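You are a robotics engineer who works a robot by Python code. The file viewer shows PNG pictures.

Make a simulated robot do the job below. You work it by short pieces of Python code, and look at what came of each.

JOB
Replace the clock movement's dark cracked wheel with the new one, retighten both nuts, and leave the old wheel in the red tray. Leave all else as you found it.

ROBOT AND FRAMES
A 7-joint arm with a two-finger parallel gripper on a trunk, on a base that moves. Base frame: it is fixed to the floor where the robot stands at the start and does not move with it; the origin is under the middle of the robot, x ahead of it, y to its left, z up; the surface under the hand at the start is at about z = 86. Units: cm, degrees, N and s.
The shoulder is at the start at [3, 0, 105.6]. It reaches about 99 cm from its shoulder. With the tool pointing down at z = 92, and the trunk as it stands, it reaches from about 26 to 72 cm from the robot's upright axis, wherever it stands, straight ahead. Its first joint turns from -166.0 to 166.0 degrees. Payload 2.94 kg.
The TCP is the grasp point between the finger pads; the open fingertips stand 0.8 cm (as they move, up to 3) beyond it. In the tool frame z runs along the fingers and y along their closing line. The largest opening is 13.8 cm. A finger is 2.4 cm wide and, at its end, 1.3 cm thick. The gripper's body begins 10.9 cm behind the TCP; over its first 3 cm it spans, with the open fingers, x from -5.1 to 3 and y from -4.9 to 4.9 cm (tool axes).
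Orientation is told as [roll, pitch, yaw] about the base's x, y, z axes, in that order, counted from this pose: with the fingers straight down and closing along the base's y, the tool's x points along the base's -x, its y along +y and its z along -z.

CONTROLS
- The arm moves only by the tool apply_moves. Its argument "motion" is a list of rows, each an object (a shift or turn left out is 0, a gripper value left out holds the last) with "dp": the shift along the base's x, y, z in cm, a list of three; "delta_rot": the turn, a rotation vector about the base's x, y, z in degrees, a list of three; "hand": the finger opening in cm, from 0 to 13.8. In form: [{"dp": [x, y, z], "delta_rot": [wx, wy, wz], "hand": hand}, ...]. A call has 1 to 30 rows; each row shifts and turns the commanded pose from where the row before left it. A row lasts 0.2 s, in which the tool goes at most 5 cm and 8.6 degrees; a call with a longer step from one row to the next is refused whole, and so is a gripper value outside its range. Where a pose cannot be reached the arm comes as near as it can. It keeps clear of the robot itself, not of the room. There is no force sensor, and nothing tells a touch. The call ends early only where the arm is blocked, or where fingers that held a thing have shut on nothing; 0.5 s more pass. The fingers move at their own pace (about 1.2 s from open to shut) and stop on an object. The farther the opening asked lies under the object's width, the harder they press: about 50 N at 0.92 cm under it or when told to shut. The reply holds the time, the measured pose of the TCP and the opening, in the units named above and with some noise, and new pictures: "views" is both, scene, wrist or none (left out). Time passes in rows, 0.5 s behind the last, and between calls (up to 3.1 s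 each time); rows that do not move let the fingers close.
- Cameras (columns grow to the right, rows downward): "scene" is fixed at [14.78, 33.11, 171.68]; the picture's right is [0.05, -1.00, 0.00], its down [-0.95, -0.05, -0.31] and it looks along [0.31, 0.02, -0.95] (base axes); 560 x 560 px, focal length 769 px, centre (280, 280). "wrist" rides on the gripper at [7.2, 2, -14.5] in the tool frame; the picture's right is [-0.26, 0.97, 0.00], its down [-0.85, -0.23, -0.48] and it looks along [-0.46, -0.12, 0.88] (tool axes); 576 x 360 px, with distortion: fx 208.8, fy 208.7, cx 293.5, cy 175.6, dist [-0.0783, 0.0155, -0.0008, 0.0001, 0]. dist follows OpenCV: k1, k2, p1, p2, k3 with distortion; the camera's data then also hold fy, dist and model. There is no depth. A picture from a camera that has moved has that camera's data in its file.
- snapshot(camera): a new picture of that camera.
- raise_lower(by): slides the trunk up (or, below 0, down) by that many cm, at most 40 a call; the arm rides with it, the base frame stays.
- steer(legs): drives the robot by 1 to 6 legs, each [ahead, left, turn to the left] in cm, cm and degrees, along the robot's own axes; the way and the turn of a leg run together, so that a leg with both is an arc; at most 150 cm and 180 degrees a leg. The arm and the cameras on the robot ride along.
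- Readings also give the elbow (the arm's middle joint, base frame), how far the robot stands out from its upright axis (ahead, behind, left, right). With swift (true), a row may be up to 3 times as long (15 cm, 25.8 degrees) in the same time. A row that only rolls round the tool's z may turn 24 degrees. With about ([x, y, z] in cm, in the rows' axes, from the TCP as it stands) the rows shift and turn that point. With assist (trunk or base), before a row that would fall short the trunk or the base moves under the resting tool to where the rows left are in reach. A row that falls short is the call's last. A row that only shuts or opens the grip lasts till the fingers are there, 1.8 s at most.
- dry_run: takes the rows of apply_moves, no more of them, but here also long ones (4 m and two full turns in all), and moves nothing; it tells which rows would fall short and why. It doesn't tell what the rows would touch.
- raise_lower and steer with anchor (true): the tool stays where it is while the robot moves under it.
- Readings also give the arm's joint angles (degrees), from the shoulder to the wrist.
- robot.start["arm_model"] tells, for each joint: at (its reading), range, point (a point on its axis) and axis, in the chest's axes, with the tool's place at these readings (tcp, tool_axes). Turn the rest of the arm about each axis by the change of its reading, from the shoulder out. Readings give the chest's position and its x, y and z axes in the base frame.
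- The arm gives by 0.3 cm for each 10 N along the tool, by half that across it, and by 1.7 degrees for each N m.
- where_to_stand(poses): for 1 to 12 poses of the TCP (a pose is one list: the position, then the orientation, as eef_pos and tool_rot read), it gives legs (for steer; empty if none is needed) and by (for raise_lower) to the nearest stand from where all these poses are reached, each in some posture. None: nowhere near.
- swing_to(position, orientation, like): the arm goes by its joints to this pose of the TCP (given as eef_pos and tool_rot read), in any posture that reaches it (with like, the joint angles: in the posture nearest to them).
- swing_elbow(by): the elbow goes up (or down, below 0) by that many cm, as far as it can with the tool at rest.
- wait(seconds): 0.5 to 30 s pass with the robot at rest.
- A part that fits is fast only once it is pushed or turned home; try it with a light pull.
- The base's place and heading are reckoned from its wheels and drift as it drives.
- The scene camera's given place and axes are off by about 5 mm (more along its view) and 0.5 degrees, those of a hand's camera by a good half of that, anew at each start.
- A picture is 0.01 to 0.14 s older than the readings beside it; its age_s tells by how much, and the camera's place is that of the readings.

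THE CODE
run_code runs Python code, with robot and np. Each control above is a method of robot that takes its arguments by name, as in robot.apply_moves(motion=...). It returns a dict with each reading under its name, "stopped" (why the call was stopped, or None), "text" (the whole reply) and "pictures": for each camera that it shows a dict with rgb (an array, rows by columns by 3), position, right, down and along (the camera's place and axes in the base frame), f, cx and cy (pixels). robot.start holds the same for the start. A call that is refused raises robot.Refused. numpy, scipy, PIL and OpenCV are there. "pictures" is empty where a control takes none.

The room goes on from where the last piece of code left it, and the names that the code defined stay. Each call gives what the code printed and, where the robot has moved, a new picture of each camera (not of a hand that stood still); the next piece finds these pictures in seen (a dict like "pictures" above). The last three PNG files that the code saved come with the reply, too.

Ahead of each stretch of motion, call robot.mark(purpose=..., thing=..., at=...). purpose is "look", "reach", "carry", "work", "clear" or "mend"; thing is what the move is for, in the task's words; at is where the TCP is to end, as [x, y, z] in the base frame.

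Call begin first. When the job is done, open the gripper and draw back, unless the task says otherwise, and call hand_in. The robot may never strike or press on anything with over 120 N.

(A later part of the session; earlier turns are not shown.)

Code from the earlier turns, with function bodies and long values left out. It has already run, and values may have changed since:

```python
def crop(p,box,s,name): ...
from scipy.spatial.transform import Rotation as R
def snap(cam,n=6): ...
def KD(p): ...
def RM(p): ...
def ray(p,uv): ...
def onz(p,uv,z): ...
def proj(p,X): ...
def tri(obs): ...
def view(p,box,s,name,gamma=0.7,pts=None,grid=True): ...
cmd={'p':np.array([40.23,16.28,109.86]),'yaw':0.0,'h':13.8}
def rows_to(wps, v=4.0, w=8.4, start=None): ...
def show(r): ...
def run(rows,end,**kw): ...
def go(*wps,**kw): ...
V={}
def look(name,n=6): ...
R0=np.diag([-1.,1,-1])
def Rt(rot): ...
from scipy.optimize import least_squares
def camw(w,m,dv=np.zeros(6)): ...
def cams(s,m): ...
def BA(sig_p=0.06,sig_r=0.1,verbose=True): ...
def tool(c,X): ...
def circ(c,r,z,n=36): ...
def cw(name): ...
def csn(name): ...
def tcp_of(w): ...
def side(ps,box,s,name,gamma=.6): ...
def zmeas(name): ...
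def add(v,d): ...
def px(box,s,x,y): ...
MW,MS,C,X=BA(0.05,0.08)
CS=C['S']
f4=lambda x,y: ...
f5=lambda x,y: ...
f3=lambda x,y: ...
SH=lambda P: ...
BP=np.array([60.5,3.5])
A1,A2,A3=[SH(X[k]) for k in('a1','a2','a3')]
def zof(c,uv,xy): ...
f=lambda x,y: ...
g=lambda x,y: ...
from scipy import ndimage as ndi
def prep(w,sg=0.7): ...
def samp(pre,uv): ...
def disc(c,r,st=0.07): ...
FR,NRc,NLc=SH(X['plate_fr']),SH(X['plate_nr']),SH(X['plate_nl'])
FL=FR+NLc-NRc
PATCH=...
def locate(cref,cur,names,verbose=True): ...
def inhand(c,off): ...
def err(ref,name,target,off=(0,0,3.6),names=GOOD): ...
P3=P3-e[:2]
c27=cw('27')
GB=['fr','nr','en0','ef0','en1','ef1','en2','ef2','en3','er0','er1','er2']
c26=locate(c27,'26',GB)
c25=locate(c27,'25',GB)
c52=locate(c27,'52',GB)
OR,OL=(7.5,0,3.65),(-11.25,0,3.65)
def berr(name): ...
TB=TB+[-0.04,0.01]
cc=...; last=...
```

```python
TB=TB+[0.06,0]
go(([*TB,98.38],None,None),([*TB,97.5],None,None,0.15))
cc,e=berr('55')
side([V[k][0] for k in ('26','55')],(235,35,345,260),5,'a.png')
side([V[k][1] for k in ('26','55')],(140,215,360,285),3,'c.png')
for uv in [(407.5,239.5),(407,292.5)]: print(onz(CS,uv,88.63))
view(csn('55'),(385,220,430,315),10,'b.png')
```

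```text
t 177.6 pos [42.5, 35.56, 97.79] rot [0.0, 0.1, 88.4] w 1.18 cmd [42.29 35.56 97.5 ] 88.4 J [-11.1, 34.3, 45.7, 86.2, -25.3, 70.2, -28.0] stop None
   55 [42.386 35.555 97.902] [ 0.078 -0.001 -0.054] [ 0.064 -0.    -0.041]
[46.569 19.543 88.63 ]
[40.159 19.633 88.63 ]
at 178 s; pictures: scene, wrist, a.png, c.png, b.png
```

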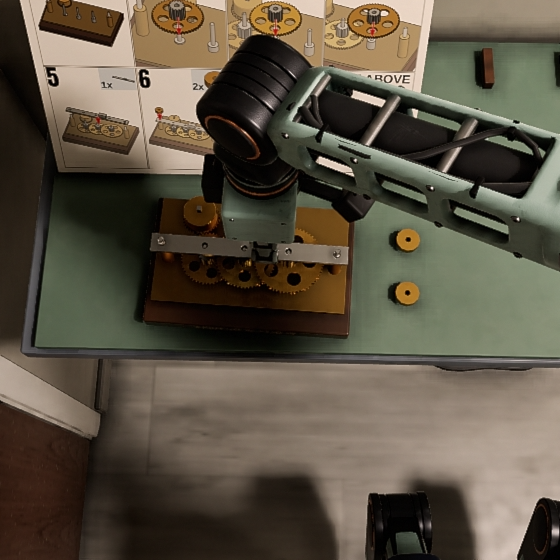

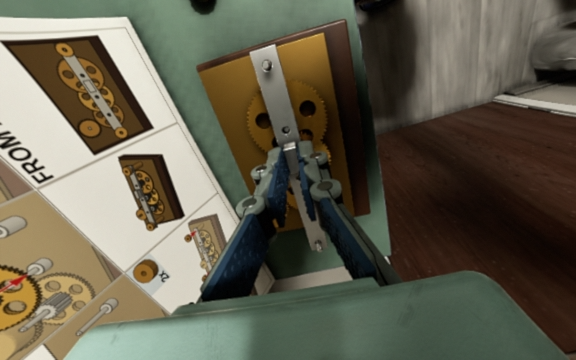

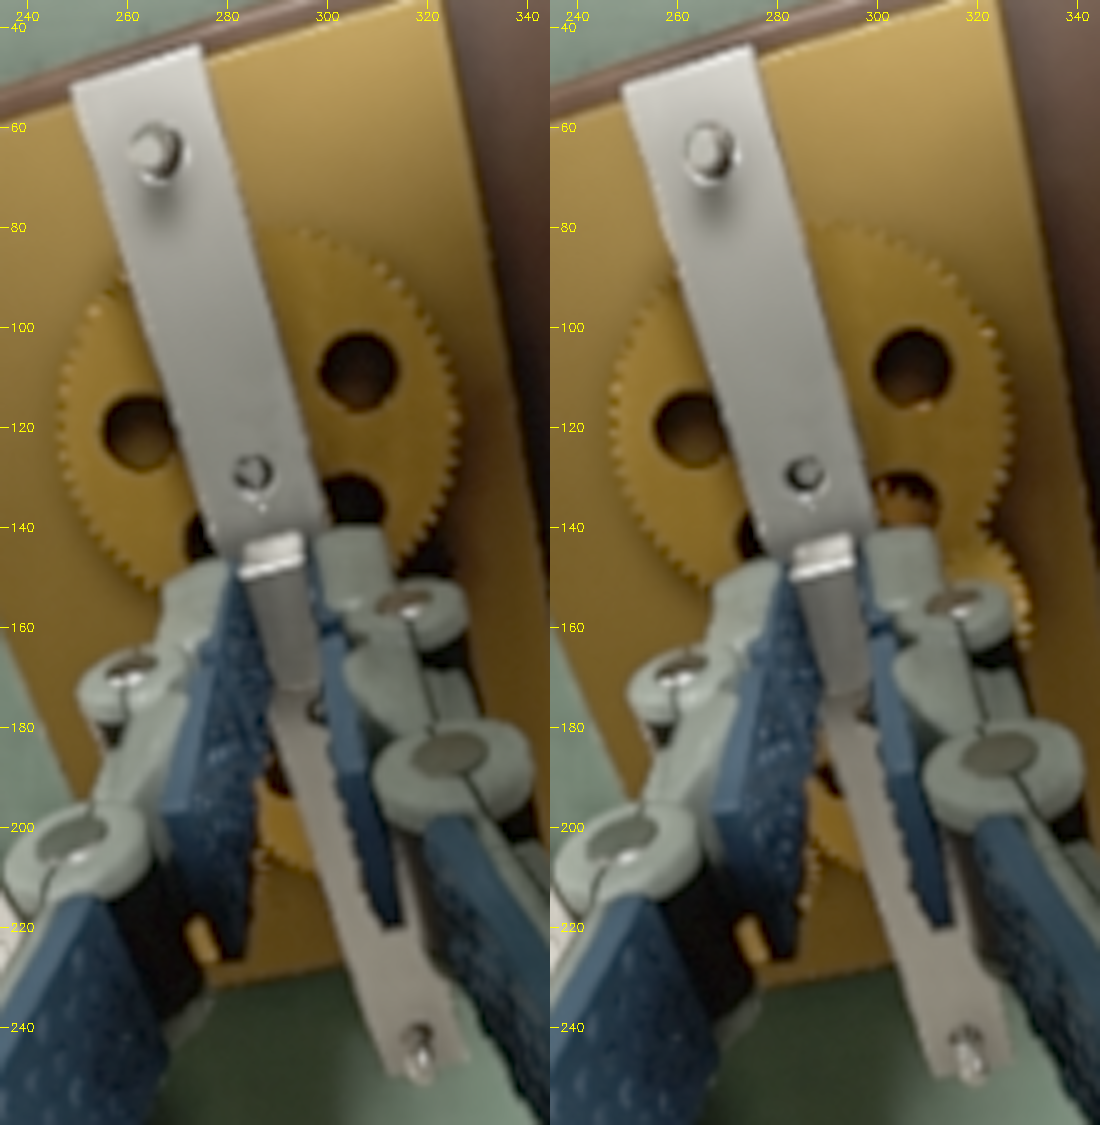

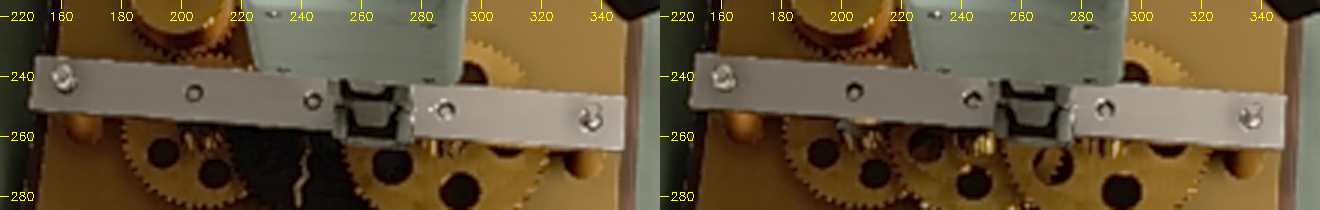

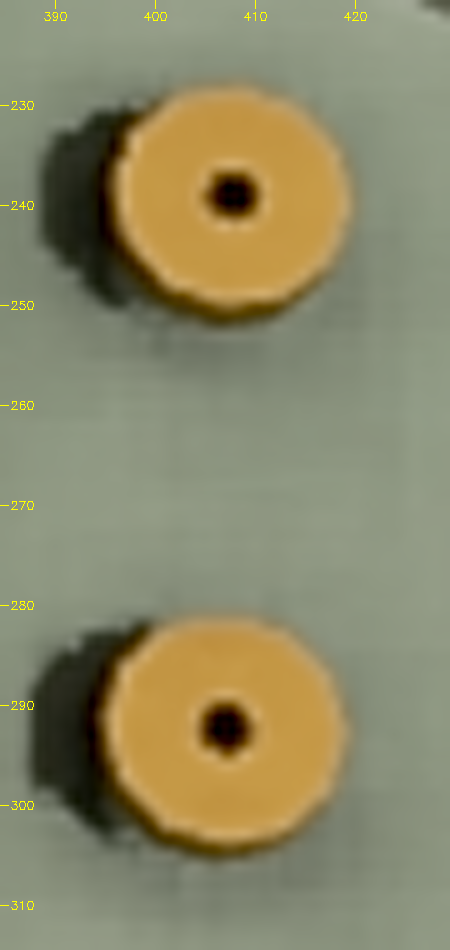

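```python
robot.mark(purpose='clear',thing='bridge',at=[*TB,101])
go(([TB[0]-.04,TB[1],97.75],None,None),(None,None,4.0),([*TB,100.6],None,None,1.5))
Q2=np.array([46.58,19.53])
robot.mark(purpose='reach',thing='left nut',at=[*Q2,90.62])
go(([46,21,100],148,None),([*Q2,93],178.3,None,2),([*Q2,90.6],178.3,None,0.8))
z=zmeas('56');c=cw('56')
side([V[k][0] for k in ('20','56')],(255,120,330,200),9,'a.png')
view(csn('56'),(135,185,365,345),6,'b.png',pts=[SH(X[k]) for k in('studL','studR','a1','a2','a3','plate_nl','plate_nr','barrel')])
```

```text
t 179.2 pos [42.42, 35.56, 101.14] rot [0.0, 0.0, 88.4] w 4.01 cmd [ 42.29  35.56 100.6 ] 88.4 J [-11.0, 32.6, 46.3, 83.4, -23.9, 74.1, -29.1] stop None
t 182.6 pos [46.48, 19.68, 90.97] rot [0.2, 0.2, 178.4] w 4.01 cmd [46.58 19.53 90.6 ] 178.3 J [21.5, 40.7, 63.5, 103.4, -41.2, 62.7, -121.4] stop None
  tcp [46.581 19.658 90.997]
at 183 s; pictures: scene, wrist, a.png, b.png
```

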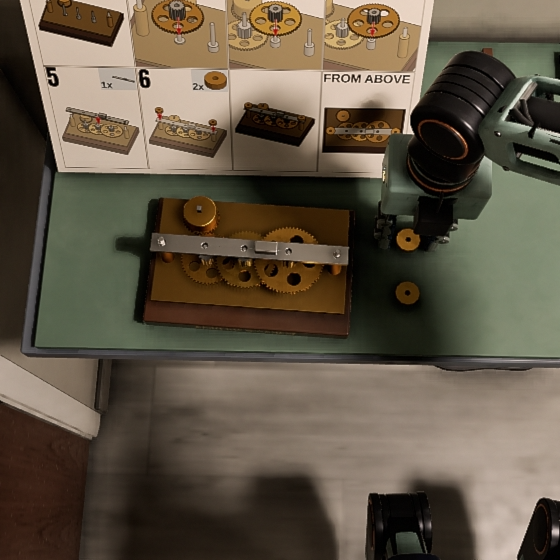

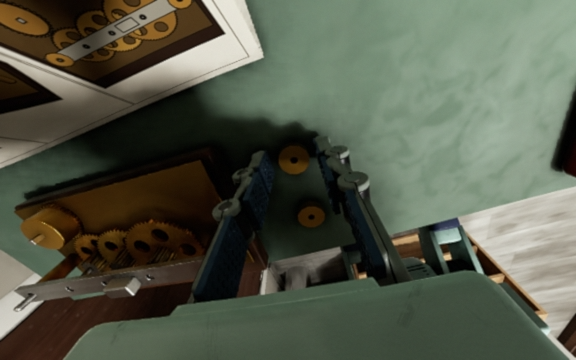

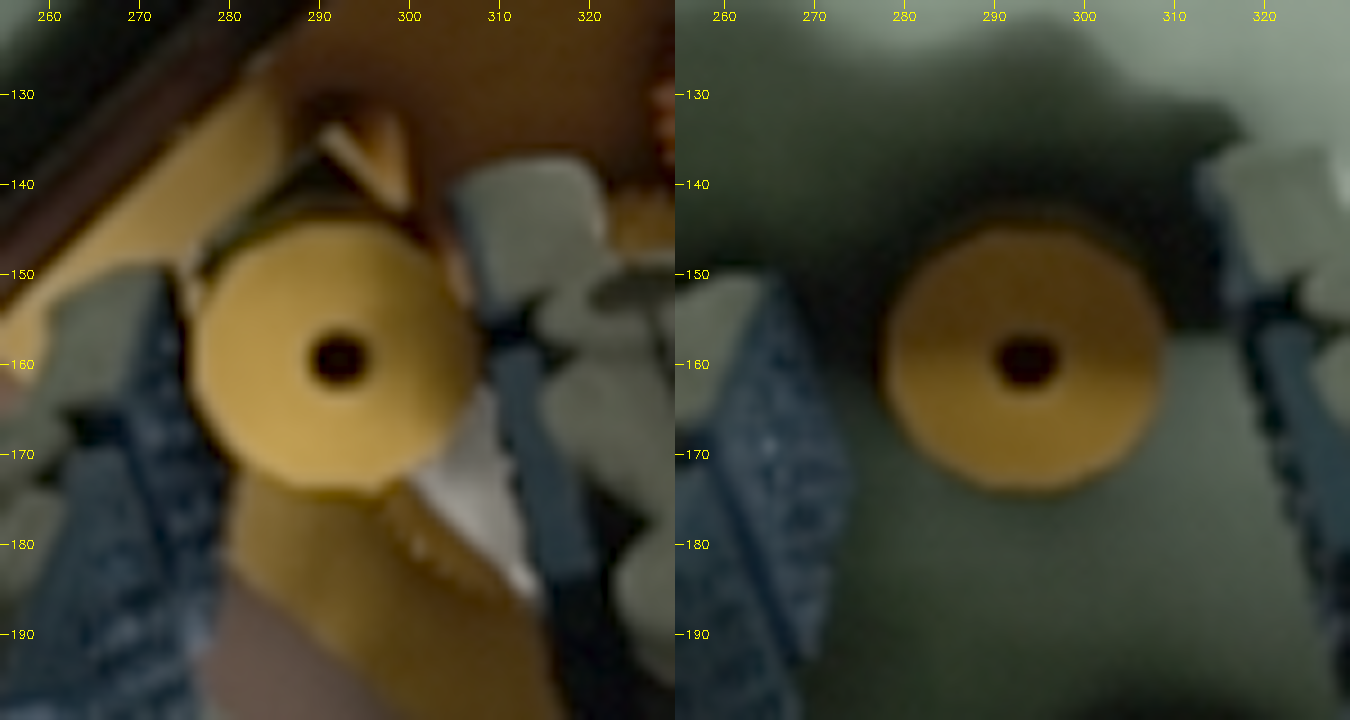

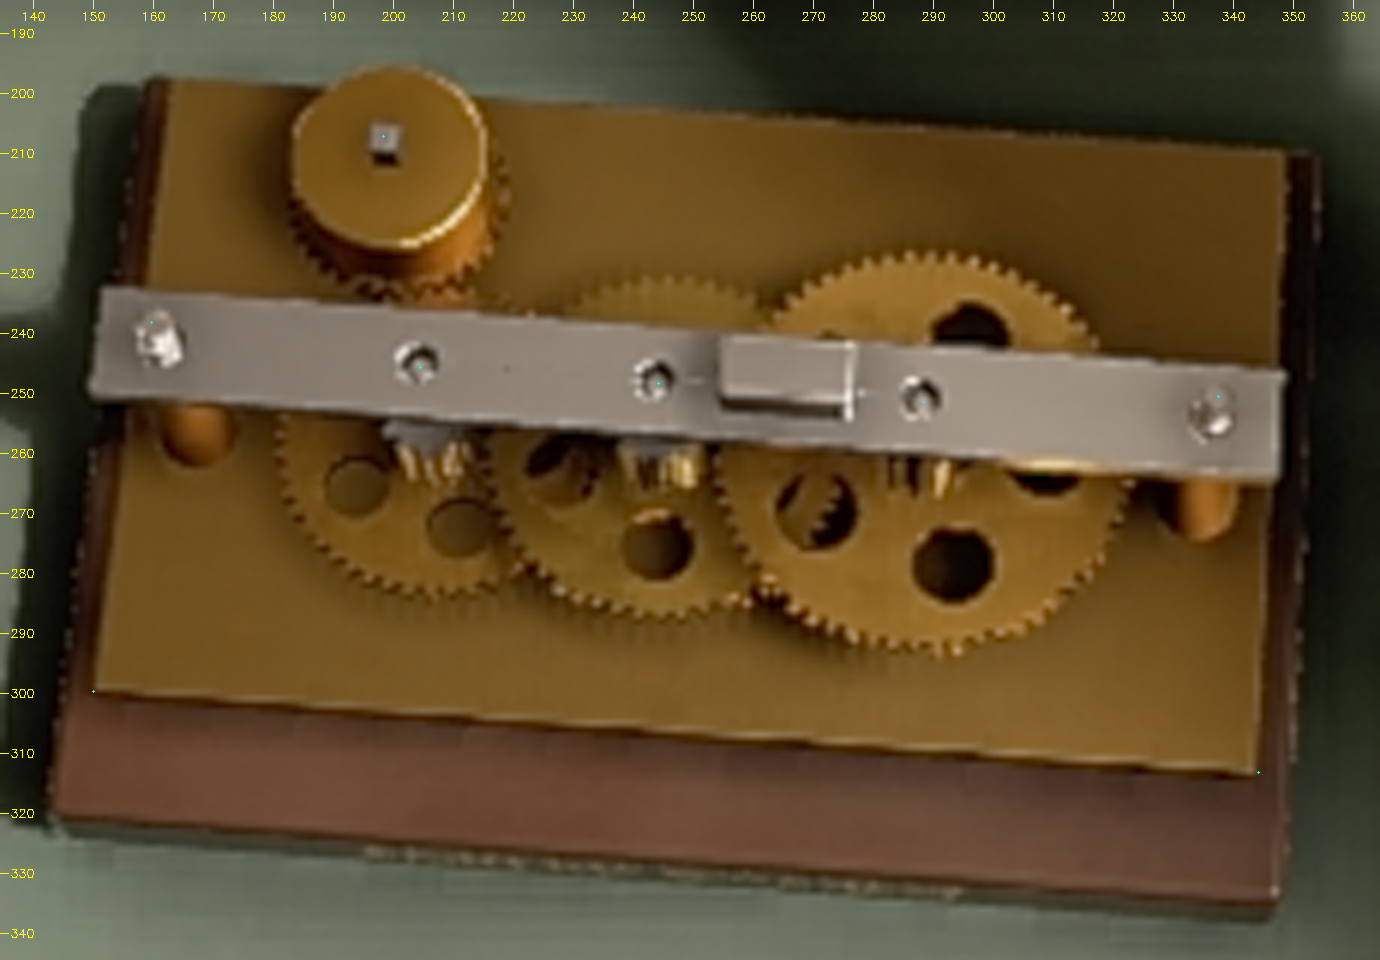

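```python
cmd['p']=c['tcp'].copy()
q=onz(c,(293.6,159.6),88.63); print(q,tool(c,q))
Q2=q[:2]-(inhand(c,[0,0,2])-c['tcp'])[:2]
go(([*Q2,90.62],None,None),(None,None,1.9))
z=zmeas('57')
NL=np.array([42.62,46.82])
robot.mark(purpose='carry',thing='left nut',at=[*NL,98.35])
go(([*Q2,94],185,None,1.7),([45.8,24,100.8],208,None),([42.9,44.5,101.3],240,None),([*NL,100.8],240,None,2.5),([*NL,99.6],240,None,0.6))
look('58',10)
BR=SH(X['barrel'])
PATCH['fl']=disc(FL,1.0,.1); PATCH['barrel']=disc(BR,.45,.05)
for i,t in enumerate((.12,.25,.62,.78)): PATCH['el%d'%i]=disc(NLc+(FL-NLc)*t,.5,.1)
for i,t in enumerate((.75,.88)): PATCH['ef%d'%(4+i)]=disc(FR+(FL-FR)*t,.5,.1)
c20=cw('20')
GL=['fl','barrel','el1','el2','el3','ef0','ef1','ef2','ef3','ef5','fr']
view(c20,(225,60,445,240),5,'a.png',pts=[PATCH[n].mean(0) for n in GL])
view(cw('58'),(225,60,445,240),5,'b.png',pts=[PATCH[n].mean(0) for n in GL])
for k in ('19','21','58'):
    cc=locate(c20,k,GL); print(inhand(cc,[0,0,3.2])-inhand(c20,[0,0,3.2]))
side([V[k][0] for k in ('20','57','58')],(270,128,316,184),11,'c.png')
```

```text
[46.363 19.584 88.63 ] [-0.224  0.074  2.366]
t 183.9 pos [46.31, 19.57, 90.57] rot [0.2, 0.2, 178.4] w 2.68 cmd [46.356 19.589 90.62 ] 178.3 J [21.6, 40.7, 63.4, 104.1, -41.4, 62.1, -121.1] stop None
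  tcp [46.433 19.574 90.56 ]
t 187.1 pos [42.64, 46.8, 99.37] rot [0.1, 0.1, -119.9] w 2.68 cmd [42.62 46.82 99.6 ] 240 J [-20.6, 56.2, 67.7, 60.6, -50.4, 89.8, -165.7] stop None
19 dx [ 0.033  0.032  0.097  0.009 -0.006 -0.035] tcp [42.679 46.929 98.185] {'fl': 0.18, 'barrel': 0.57, 'el1': 0.09, 'el2': 0.37, 'el3': 0.43, 'ef0': 0.05, 'ef1': 0.04, 'ef2': 0.07, 'ef3': 0.05, 'ef5': 0.27, 'fr': 0.09}
[ 0.092  0.133 -0.069]
21 dx [-0.084  0.082  0.123  0.002  0.009  0.098] tcp [42.618 46.931 98.407] {'fl': 0.57, 'barrel': 0.44, 'el1': 0.15, 'el2': 0.47, 'el3': 0.45, 'ef0': 0.07, 'ef1': 0.06, 'ef2': 0.08, 'ef3': 0.07, 'ef5': 0.44, 'fr': 0.07}
[0.01  0.123 0.153]
58 dx [ 0.004  0.093  0.003  0.003 -0.005 -0.026] tcp [42.644 46.857 99.382] {'fl': 0.19, 'barrel': 0.29, 'el1': 0.08, 'el2': 0.15, 'el3': 0.23, 'ef0': 0.11, 'ef1': 0.1, 'ef2': 0.09, 'ef3': 0.07, 'ef5': 0.27, 'fr': 0.12}
[0.056 0.058 1.127]
at 187 s; pictures: scene, wrist, a.png, b.png, c.png
```

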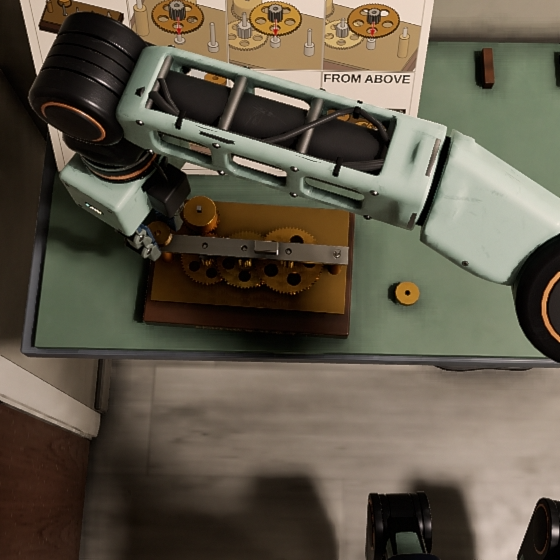

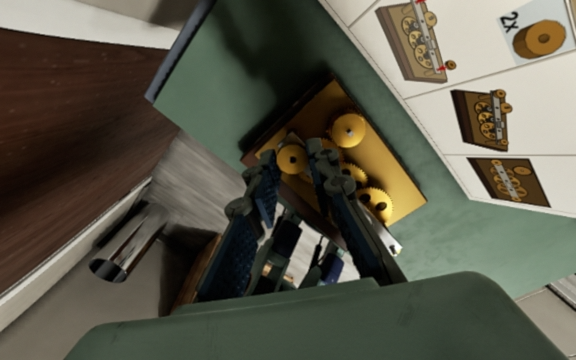

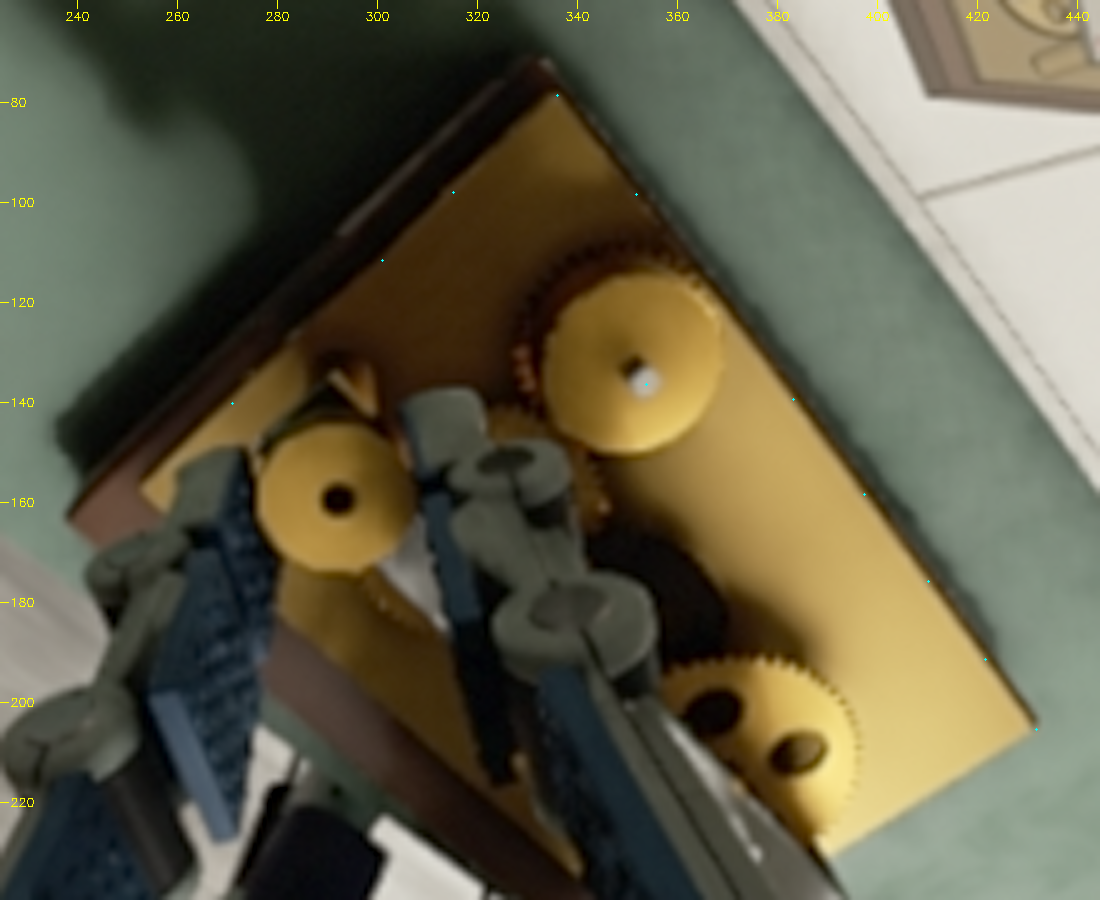

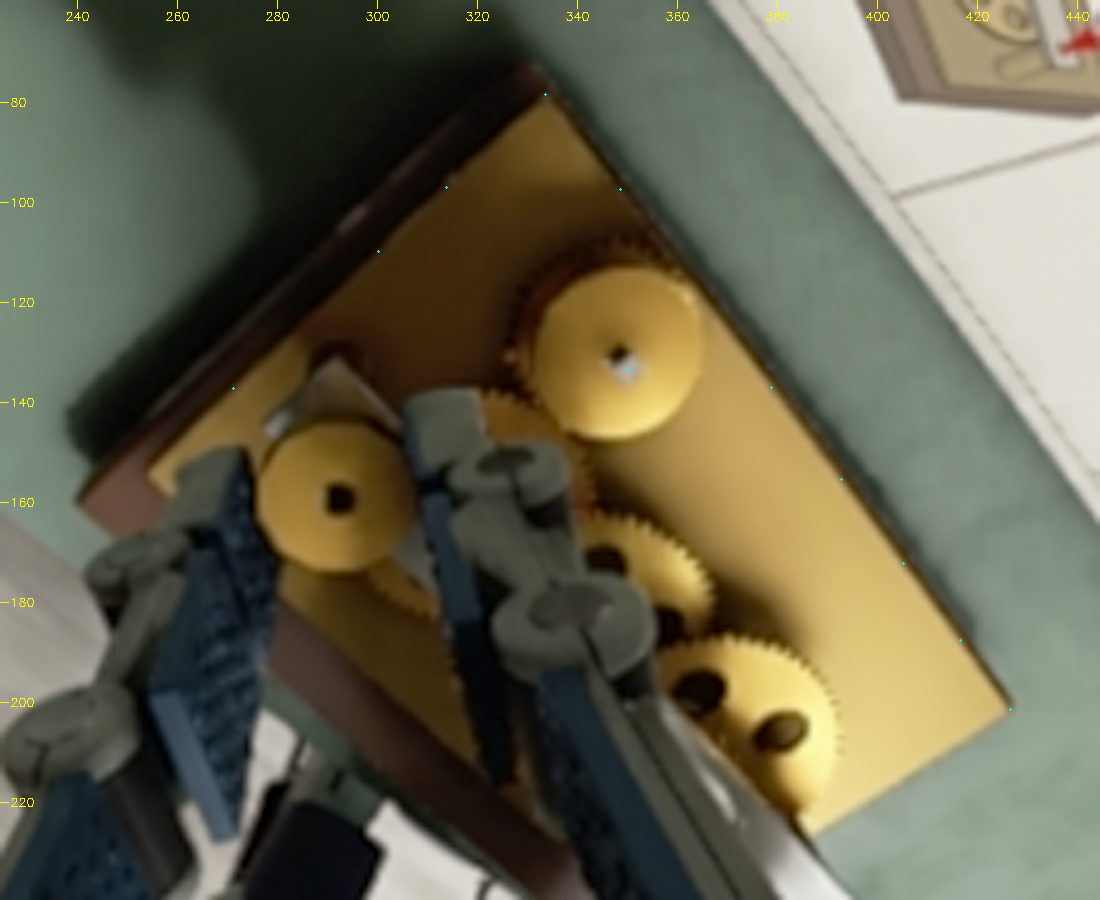

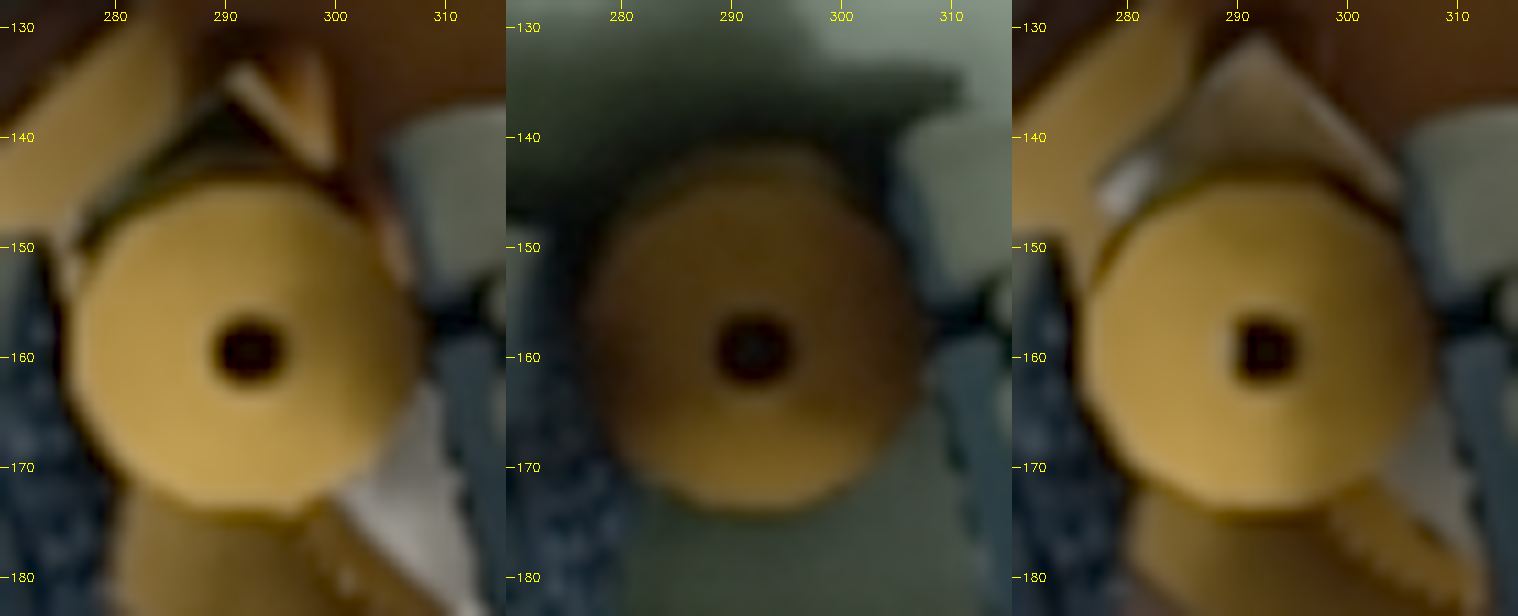

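```python
cmd['p'][2]=99.38
TL=inhand(c20,[0,0,3.2])
NL=NL+[-0.05,-0.05]
go(([*NL,99.3],None,None),([*NL,98.7],None,None,0.15))
c,e=err(c20,'59',TL,(0,0,3.2),GL); last='59'
if c['tcp'][2]<98.9:
    go(([*NL,98.1],None,None,0.15))
    c,e=err(c20,'60',TL,(0,0,3.2),GL); last='60'
side([V[k][0] for k in ('20','59',last)],(270,128,316,184),11,'c.png')
```

```text
t 188.3 pos [42.45, 46.77, 98.91] rot [0.0, 0.2, -119.9] w 2.68 cmd [42.57 46.77 98.7 ] 240 J [-20.1, 56.3, 67.7, 61.8, -50.4, 88.9, -165.4] stop None
   59 tcp [42.613 46.736 98.803] err [ 0.025 -0.055]
t 189.2 pos [42.45, 46.89, 98.33] rot [0.0, 0.2, -119.9] w 2.68 cmd [42.57 46.77 98.1 ] 240 J [-19.9, 56.5, 67.5, 62.4, -50.5, 88.2, -165.2] stop None
   60 tcp [42.603 46.799 98.277] err [0.014 0.008]
at 189 s; pictures: scene, wrist, c.png
```

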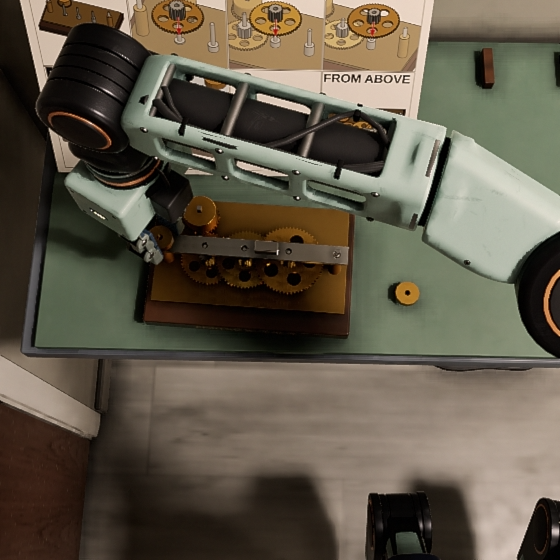

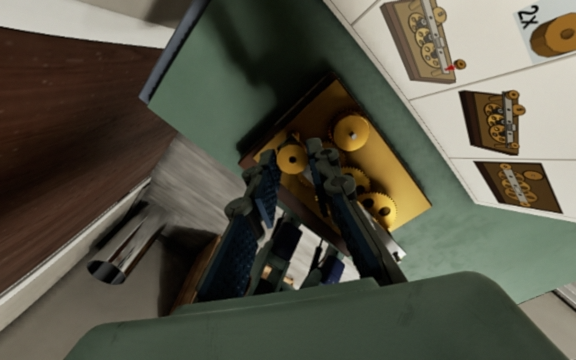

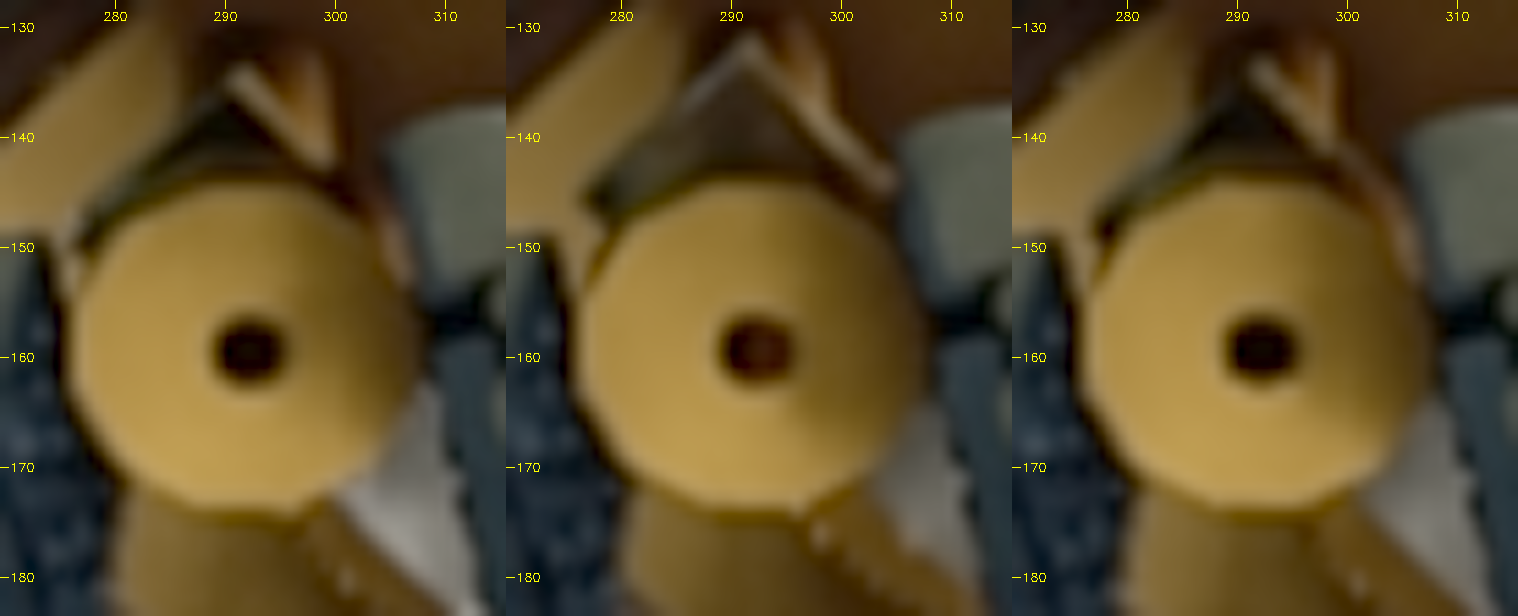

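```python
SREF=csn('56')
def mshift(name):
    s=csn(name); out=[]
    for P in (NLc,NRc):
        pt=disc(P,.7,.08); x=np.zeros(2)
        for sg in (1.6,.7):
            ref=samp(prep(SREF,sg),proj(SREF,pt)); pc=prep(V[name][1],sg)
            x=least_squares(lambda x:(samp(pc,proj(s,pt+[x[0],x[1],0]))-ref).ravel(),x).x
        out+=list(x)
    return np.array(out)
def nutphase(name,uv0=(292.3,159.7),plot=None):
    c=cw(name); z=c['tcp'][2]-1.95; ctr=onz(c,uv0,z)
    im=c['f32']; sc=(im[...,0]-im[...,2])/(im.sum(2)+30)
    a=np.radians(np.arange(0,360,2.)); rr=np.arange(1.0,1.75,.01); rs=[]
    for t in a:
        d=c['T']@[np.cos(t),np.sin(t),0]; uv=proj(c,ctr+rr[:,None]*d)
        v=ndi.map_coordinates(im[...,0]-.6*im[...,2],[uv[:,1],uv[:,0]],order=3); g=-np.gradient(ndi.gaussian_filter1d(v,3)); g=np.clip(g-g.max()*.5,0,None); rs.append((g*rr).sum()/(g.sum()+1e-9))
    rs=np.array(rs); m=np.abs(np.cos(a-np.radians(15)))>.5
    res={}
    for n in (10,12,14,16):
        A=np.c_[np.ones_like(a),np.cos(a),np.sin(a),np.cos(2*a),np.sin(2*a),np.cos(3*a),np.sin(3*a),np.cos(n*a),np.sin(n*a)]
        x=np.linalg.lstsq(A[m],rs[m],rcond=None)[0]; res[n]=(round(float(np.hypot(*x[-2:])),3),round(float(np.degrees(np.arctan2(x[-1],x[-2]))/n),1))
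    return res
for k in ('3','6','8','10','12','13','14','17','18','19','20','21','58','60'): print(k,V[k][0]['r']['width'],nutphase(k))
print(mshift('60'))
robot.mark(purpose='work',thing='left nut (screw down and tighten)',at=[*NL,97.95])
go(([*NL,97.98],232,None),(None,60,None,22))
z=zmeas('61'); ms=mshift('61'); print(ms,nutphase('61'))
assert np.abs(ms).max()<.15
go(([*NL,97.92],52,None),(None,-120,None,22))
z=zmeas('62'); print(mshift('62'),nutphase('62'))
c,e=err(c20,'62',TL,(0,0,3.2),GL)
side([V[k][0] for k in ('60','61','62')],(270,128,316,184),11,'c.png')
```

```text
3 3.96 {10: (0.004, -8.9), 12: (0.011, -2.4), 14: (0.006, 2.0), 16: (0.004, -11.1)}
6 2.66 {10: (0.008, -7.4), 12: (0.012, -4.0), 14: (0.004, -1.4), 16: (0.002, 10.5)}
8 2.59 {10: (0.006, 15.0), 12: (0.014, -13.9), 14: (0.009, -12.2), 16: (0.003, 8.6)}
10 2.61 {10: (0.01, -17.6), 12: (0.012, -13.4), 14: (0.006, -12.6), 16: (0.001, 9.2)}
12 2.59 {10: (0.006, 17.5), 12: (0.011, -14.4), 14: (0.006, -12.1), 16: (0.002, 2.3)}
13 3.72 {10: (0.0, 13.0), 12: (0.006, 14.4), 14: (0.002, 8.8), 16: (0.008, 9.1)}
14 2.61 {10: (0.008, -17.9), 12: (0.004, -9.4), 14: (0.004, -12.1), 16: (0.006, -7.9)}
17 4.06 {10: (0.009, 4.2), 12: (0.005, 6.6), 14: (0.004, -0.8), 16: (0.006, 5.6)}
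18 2.69 {10: (0.003, -0.1), 12: (0.012, -0.5), 14: (0.007, 1.3), 16: (0.004, -8.7)}
19 2.7 {10: (0.007, 2.0), 12: (0.015, -0.8), 14: (0.006, 0.6), 16: (0.008, -9.3)}
20 2.68 {10: (0.008, -12.2), 12: (0.03, 0.7), 14: (0.016, 4.8), 16: (0.017, -9.1)}
21 3.67 {10: (0.027, 1.5), 12: (0.025, 4.5), 14: (0.012, -0.1), 16: (0.009, 2.3)}
58 2.68 {10: (0.002, -6.3), 12: (0.014, 1.9), 14: (0.01, 4.9), 16: (0.004, -6.7)}
60 2.68 {10: (0.023, 16.1), 12: (0.024, -1.6), 14: (0.027, 1.9), 16: (0.009, 10.6)}
[0.005 0.    0.001 0.053]
t 191.5 pos [42.65, 46.88, 98.24] rot [0.1, -0.6, 60.6] w 2.68 cmd [42.57 46.77 97.98] 60 J [-30.4, 45.7, 37.9, 62.4, -26.5, 79.0, 3.5] stop None
  tcp [42.686 46.881 98.242]
[-0.082  0.168  0.001  0.036] {10: (0.016, -17.5), 12: (0.01, 5.7), 14: (0.002, -0.2), 16: (0.012, -5.1)}
Traceback (most recent call last):
  File "code54", line 30, in <module>
    assert np.abs(ms).max()<.15
           ^^^^^^^^^^^^^^^^^^^^
AssertionError
at 191 s; pictures: scene, wrist
```

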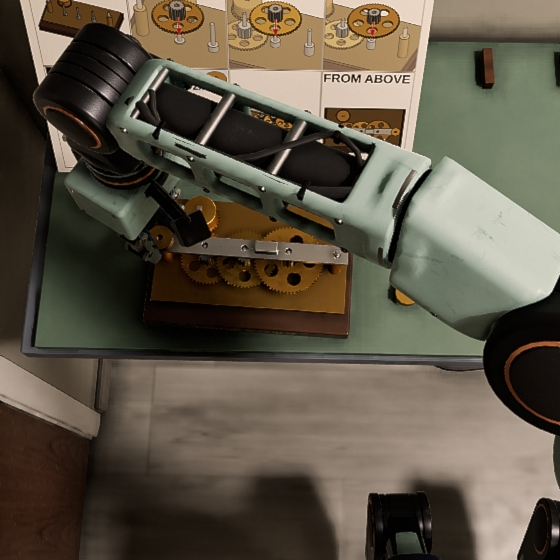

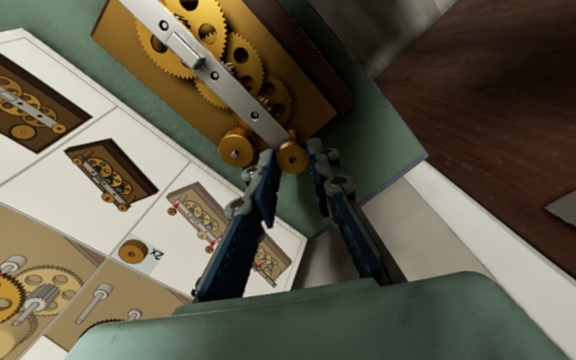

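```python
side([V[k][1] for k in ('56','60','61')],(135,270,195,335),8,'a.png',.45)
side([V[k][0] for k in ('60','61','22')],(270,128,316,184),11,'c.png')
view(csn('61'),(135,185,365,345),6,'b.png',pts=[SH(X[k]) for k in('studL','studR','a1','a2','a3','plate_nl','plate_nr','barrel')])
```

```text
at 191 s; pictures: a.png, c.png, b.png
```

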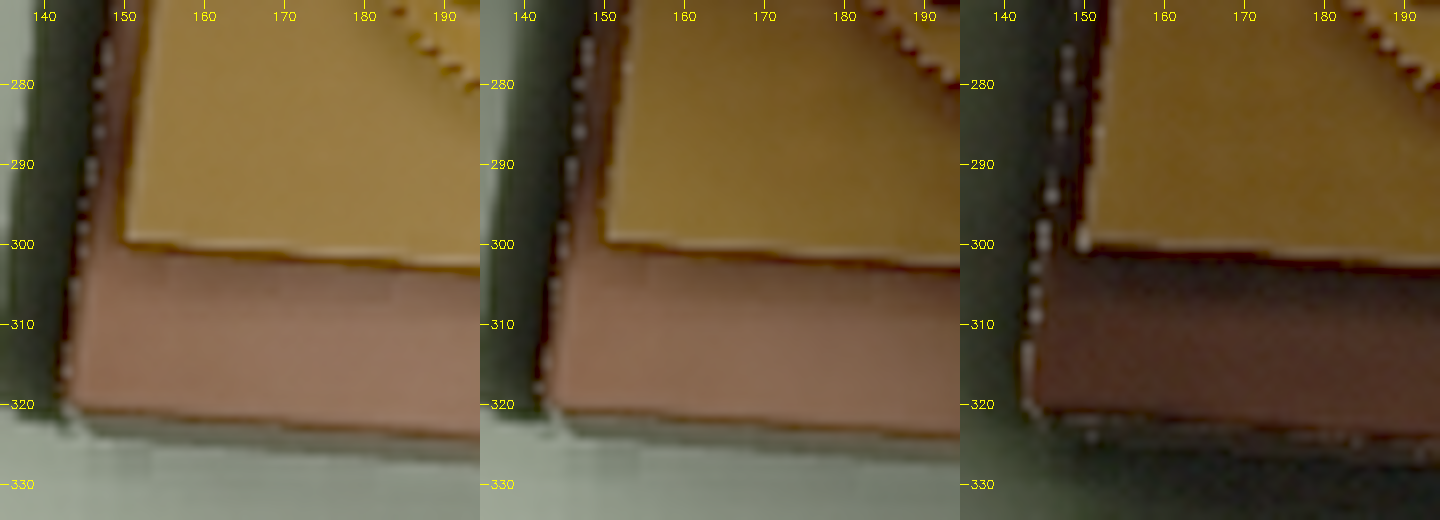

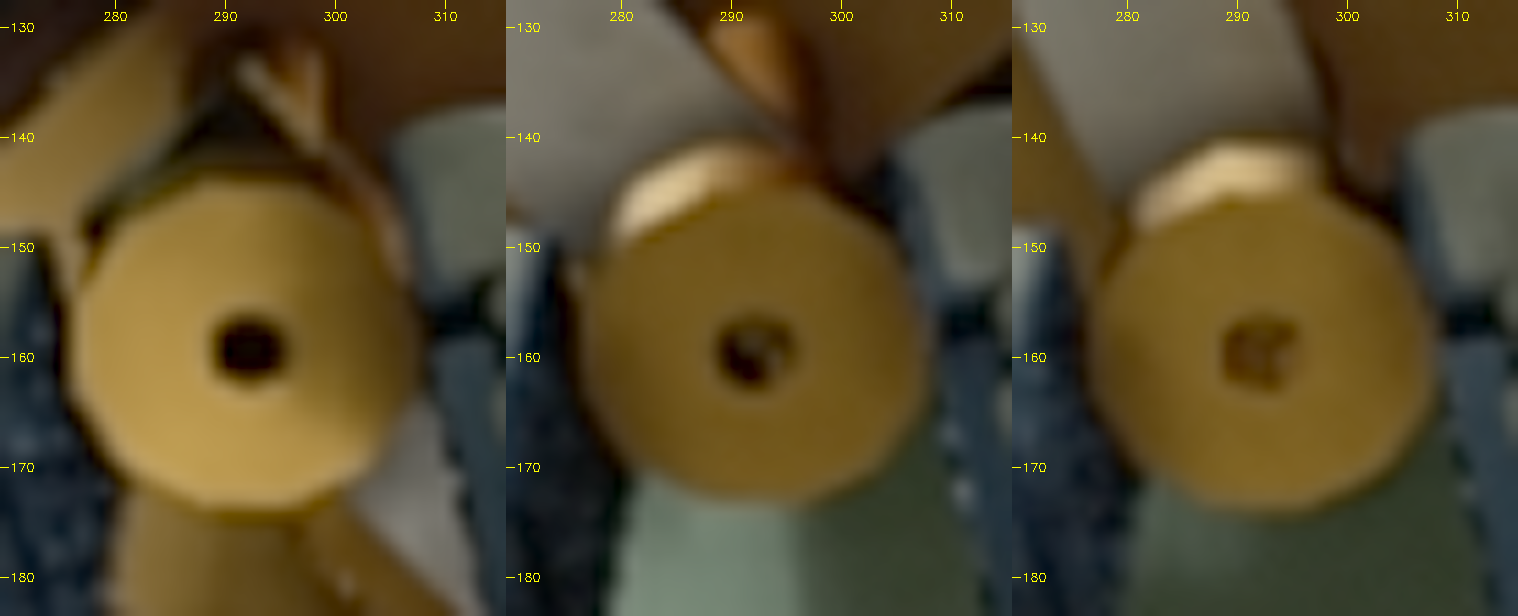

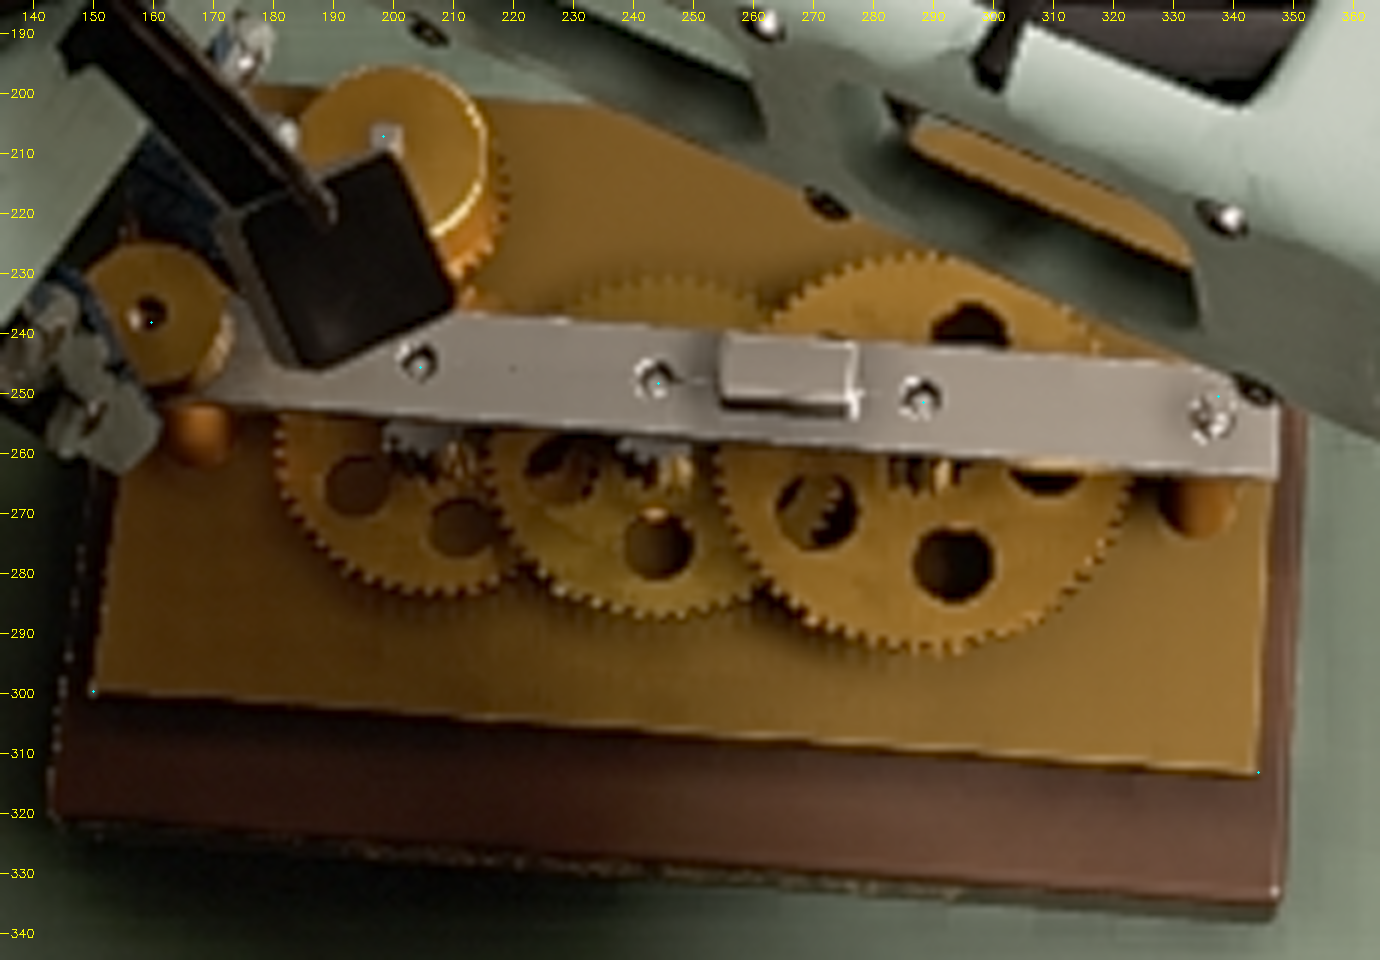

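```python
def mshift(name):
    # brass/wood colour edge: less sensitive to shadows
    out=[]
    def g(s): 
        im=s['f32']; return ndi.gaussian_filter((im[...,1]-im[...,2])/(im.sum(2)+10),.8)
    a,b=g(SREF),g(V[name][1])
    for t in (.1,.9):
        P=NLc+(NRc-NLc)*t; pt=disc(P,.8,.1)
        def sm(im,d):
            uv=proj(SREF,pt+[d,0,0]); v=ndi.map_coordinates(im,[uv[:,1],uv[:,0]],order=1); v=v-v.mean(); return v/np.linalg.norm(v)
        ds=np.arange(-1,1,.01); r0=sm(a,0); out.append(ds[np.argmax([r0@sm(b,d) for d in ds])])
    return np.array(out)
print(mshift('61'),mshift('60'),mshift('0'))
NL=NL+[0.03,0.04]
go(([*NL,97.98],52,None),(None,-120,None,22))
c,e=err(c20,'62',TL,(0,0,3.2),GL); print(mshift('62'),nutphase('62'))
side([V[k][0] for k in ('60','62','19')],(270,128,316,184),11,'c.png')
```

```text
[ 0.22 -0.01] [0.2  0.16] [ 0.11 -0.08]
t 193.8 pos [42.63, 46.57, 98.15] rot [-0.1, 0.0, -119.7] w 2.68 cmd [42.6  46.81 97.98] -120 J [-48.1, 41.7, 3.0, 61.9, -2.0, 76.5, 170.5] stop None
   62 tcp [42.6   46.854 98.198] err [-0.002  0.055]
[-0.02 -0.65] {10: (0.008, 5.7), 12: (0.018, 0.9), 14: (0.017, 2.2), 16: (0.004, 5.5)}
at 194 s; pictures: scene, wrist, c.png
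```

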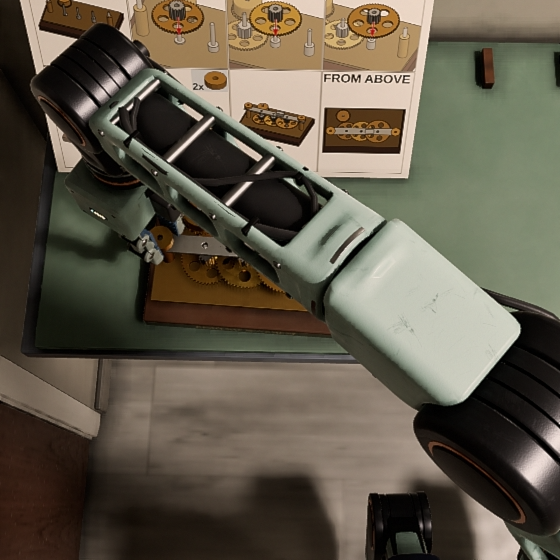

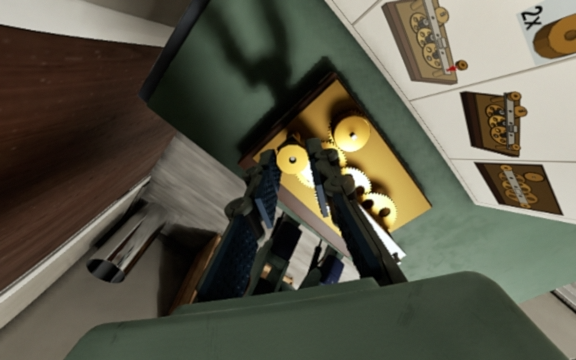

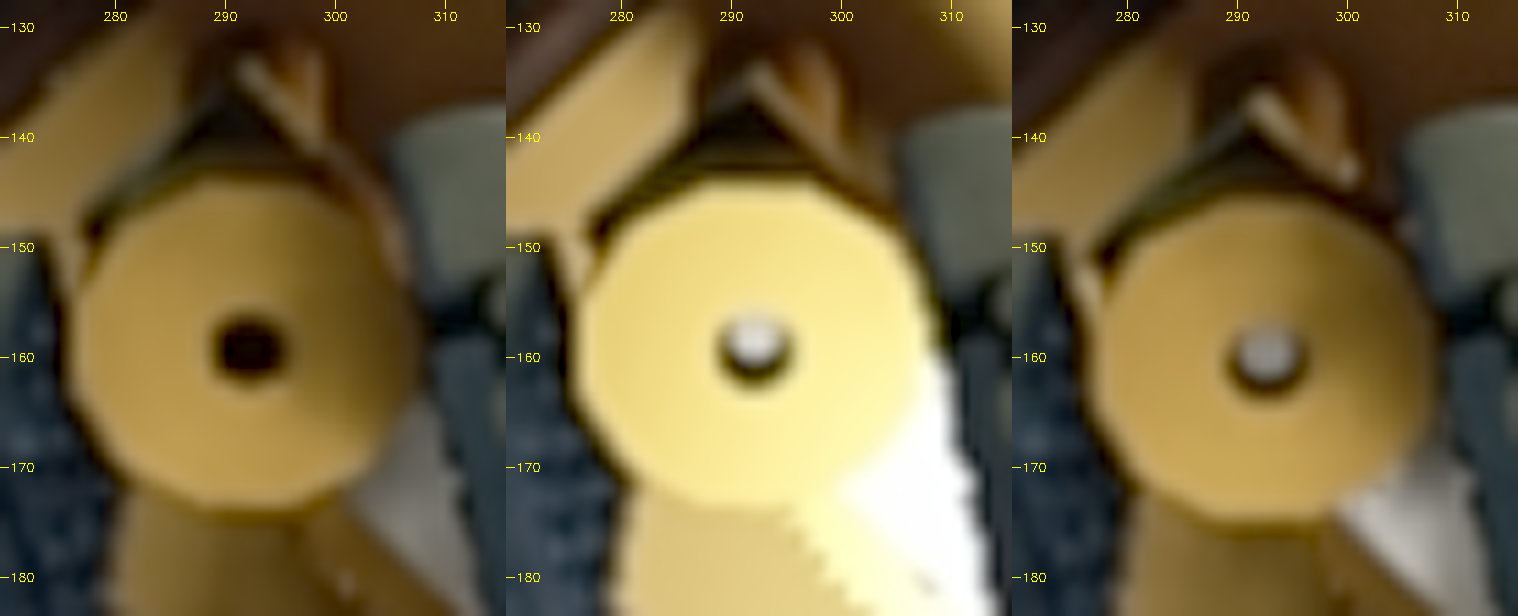

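```python
def state(ref,name,names):
    look(name,6); c0=cw(name); c=locate(ref,name,names,False)
    dy=np.degrees(R.from_matrix(c['T']@c0['T'].T).as_rotvec()[2])
    yaw=R.from_matrix(c0['T']@R0.T).as_euler('xyz',degrees=True)[2]
    lag=(yaw-cmd['yaw']+180)%360-180
    print('  ',name,'tcp(vision)',c['tcp'],'read',c0['tcp'],'movement turned %.2f'%-dy,'lag %.2f'%lag,'phase',nutphase(name)[12]); return c,-dy,lag
for k in ('63','64'):
    go((None,None,3.7),(None,240,None,23.5))
    go((None,None,2.1),(None,-120,None,23))
    c,dy,lag=state(c20,k,GL)
    if abs(dy)>.5 or lag>.9: break
side([V[q][0] for q in ('62','63',k)],(270,128,316,184),11,'c.png')
```

```text
t 197.9 pos [42.62, 46.64, 98.02] rot [0.0, -0.1, -119.8] w 3.68 cmd [42.6  46.81 97.98] 240 J [-19.8, 57.4, 68.3, 62.2, -51.5, 88.7, -165.0] stop None
t 202.1 pos [42.75, 46.74, 97.91] rot [-0.3, 0.1, -119.8] w 2.69 cmd [42.6  46.81 97.98] -120 J [-48.4, 41.5, 2.1, 62.5, -1.2, 75.9, 170.1] stop None
   63 tcp(vision) [42.635 46.894 98.022] read [42.678 46.739 97.899] movement turned -0.12 lag 0.19 phase (0.025, 1.1)
t 206.3 pos [42.58, 46.6, 98.12] rot [-0.1, 0.0, -119.9] w 3.67 cmd [42.6  46.81 97.98] 240 J [-19.9, 57.0, 67.5, 62.1, -50.7, 88.3, -165.4] stop None
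t 210.6 pos [42.56, 46.72, 97.78] rot [-0.2, -0.1, -120.0] w 2.67 cmd [42.6  46.81 97.98] -120 J [-48.1, 41.7, 3.0, 62.3, -1.9, 76.2, 170.8] stop None
   64 tcp(vision) [42.599 46.861 98.008] read [42.542 46.79  97.821] movement turned -0.18 lag -0.01 phase (0.015, -0.3)
at 211 s; pictures: scene, wrist, c.png
```

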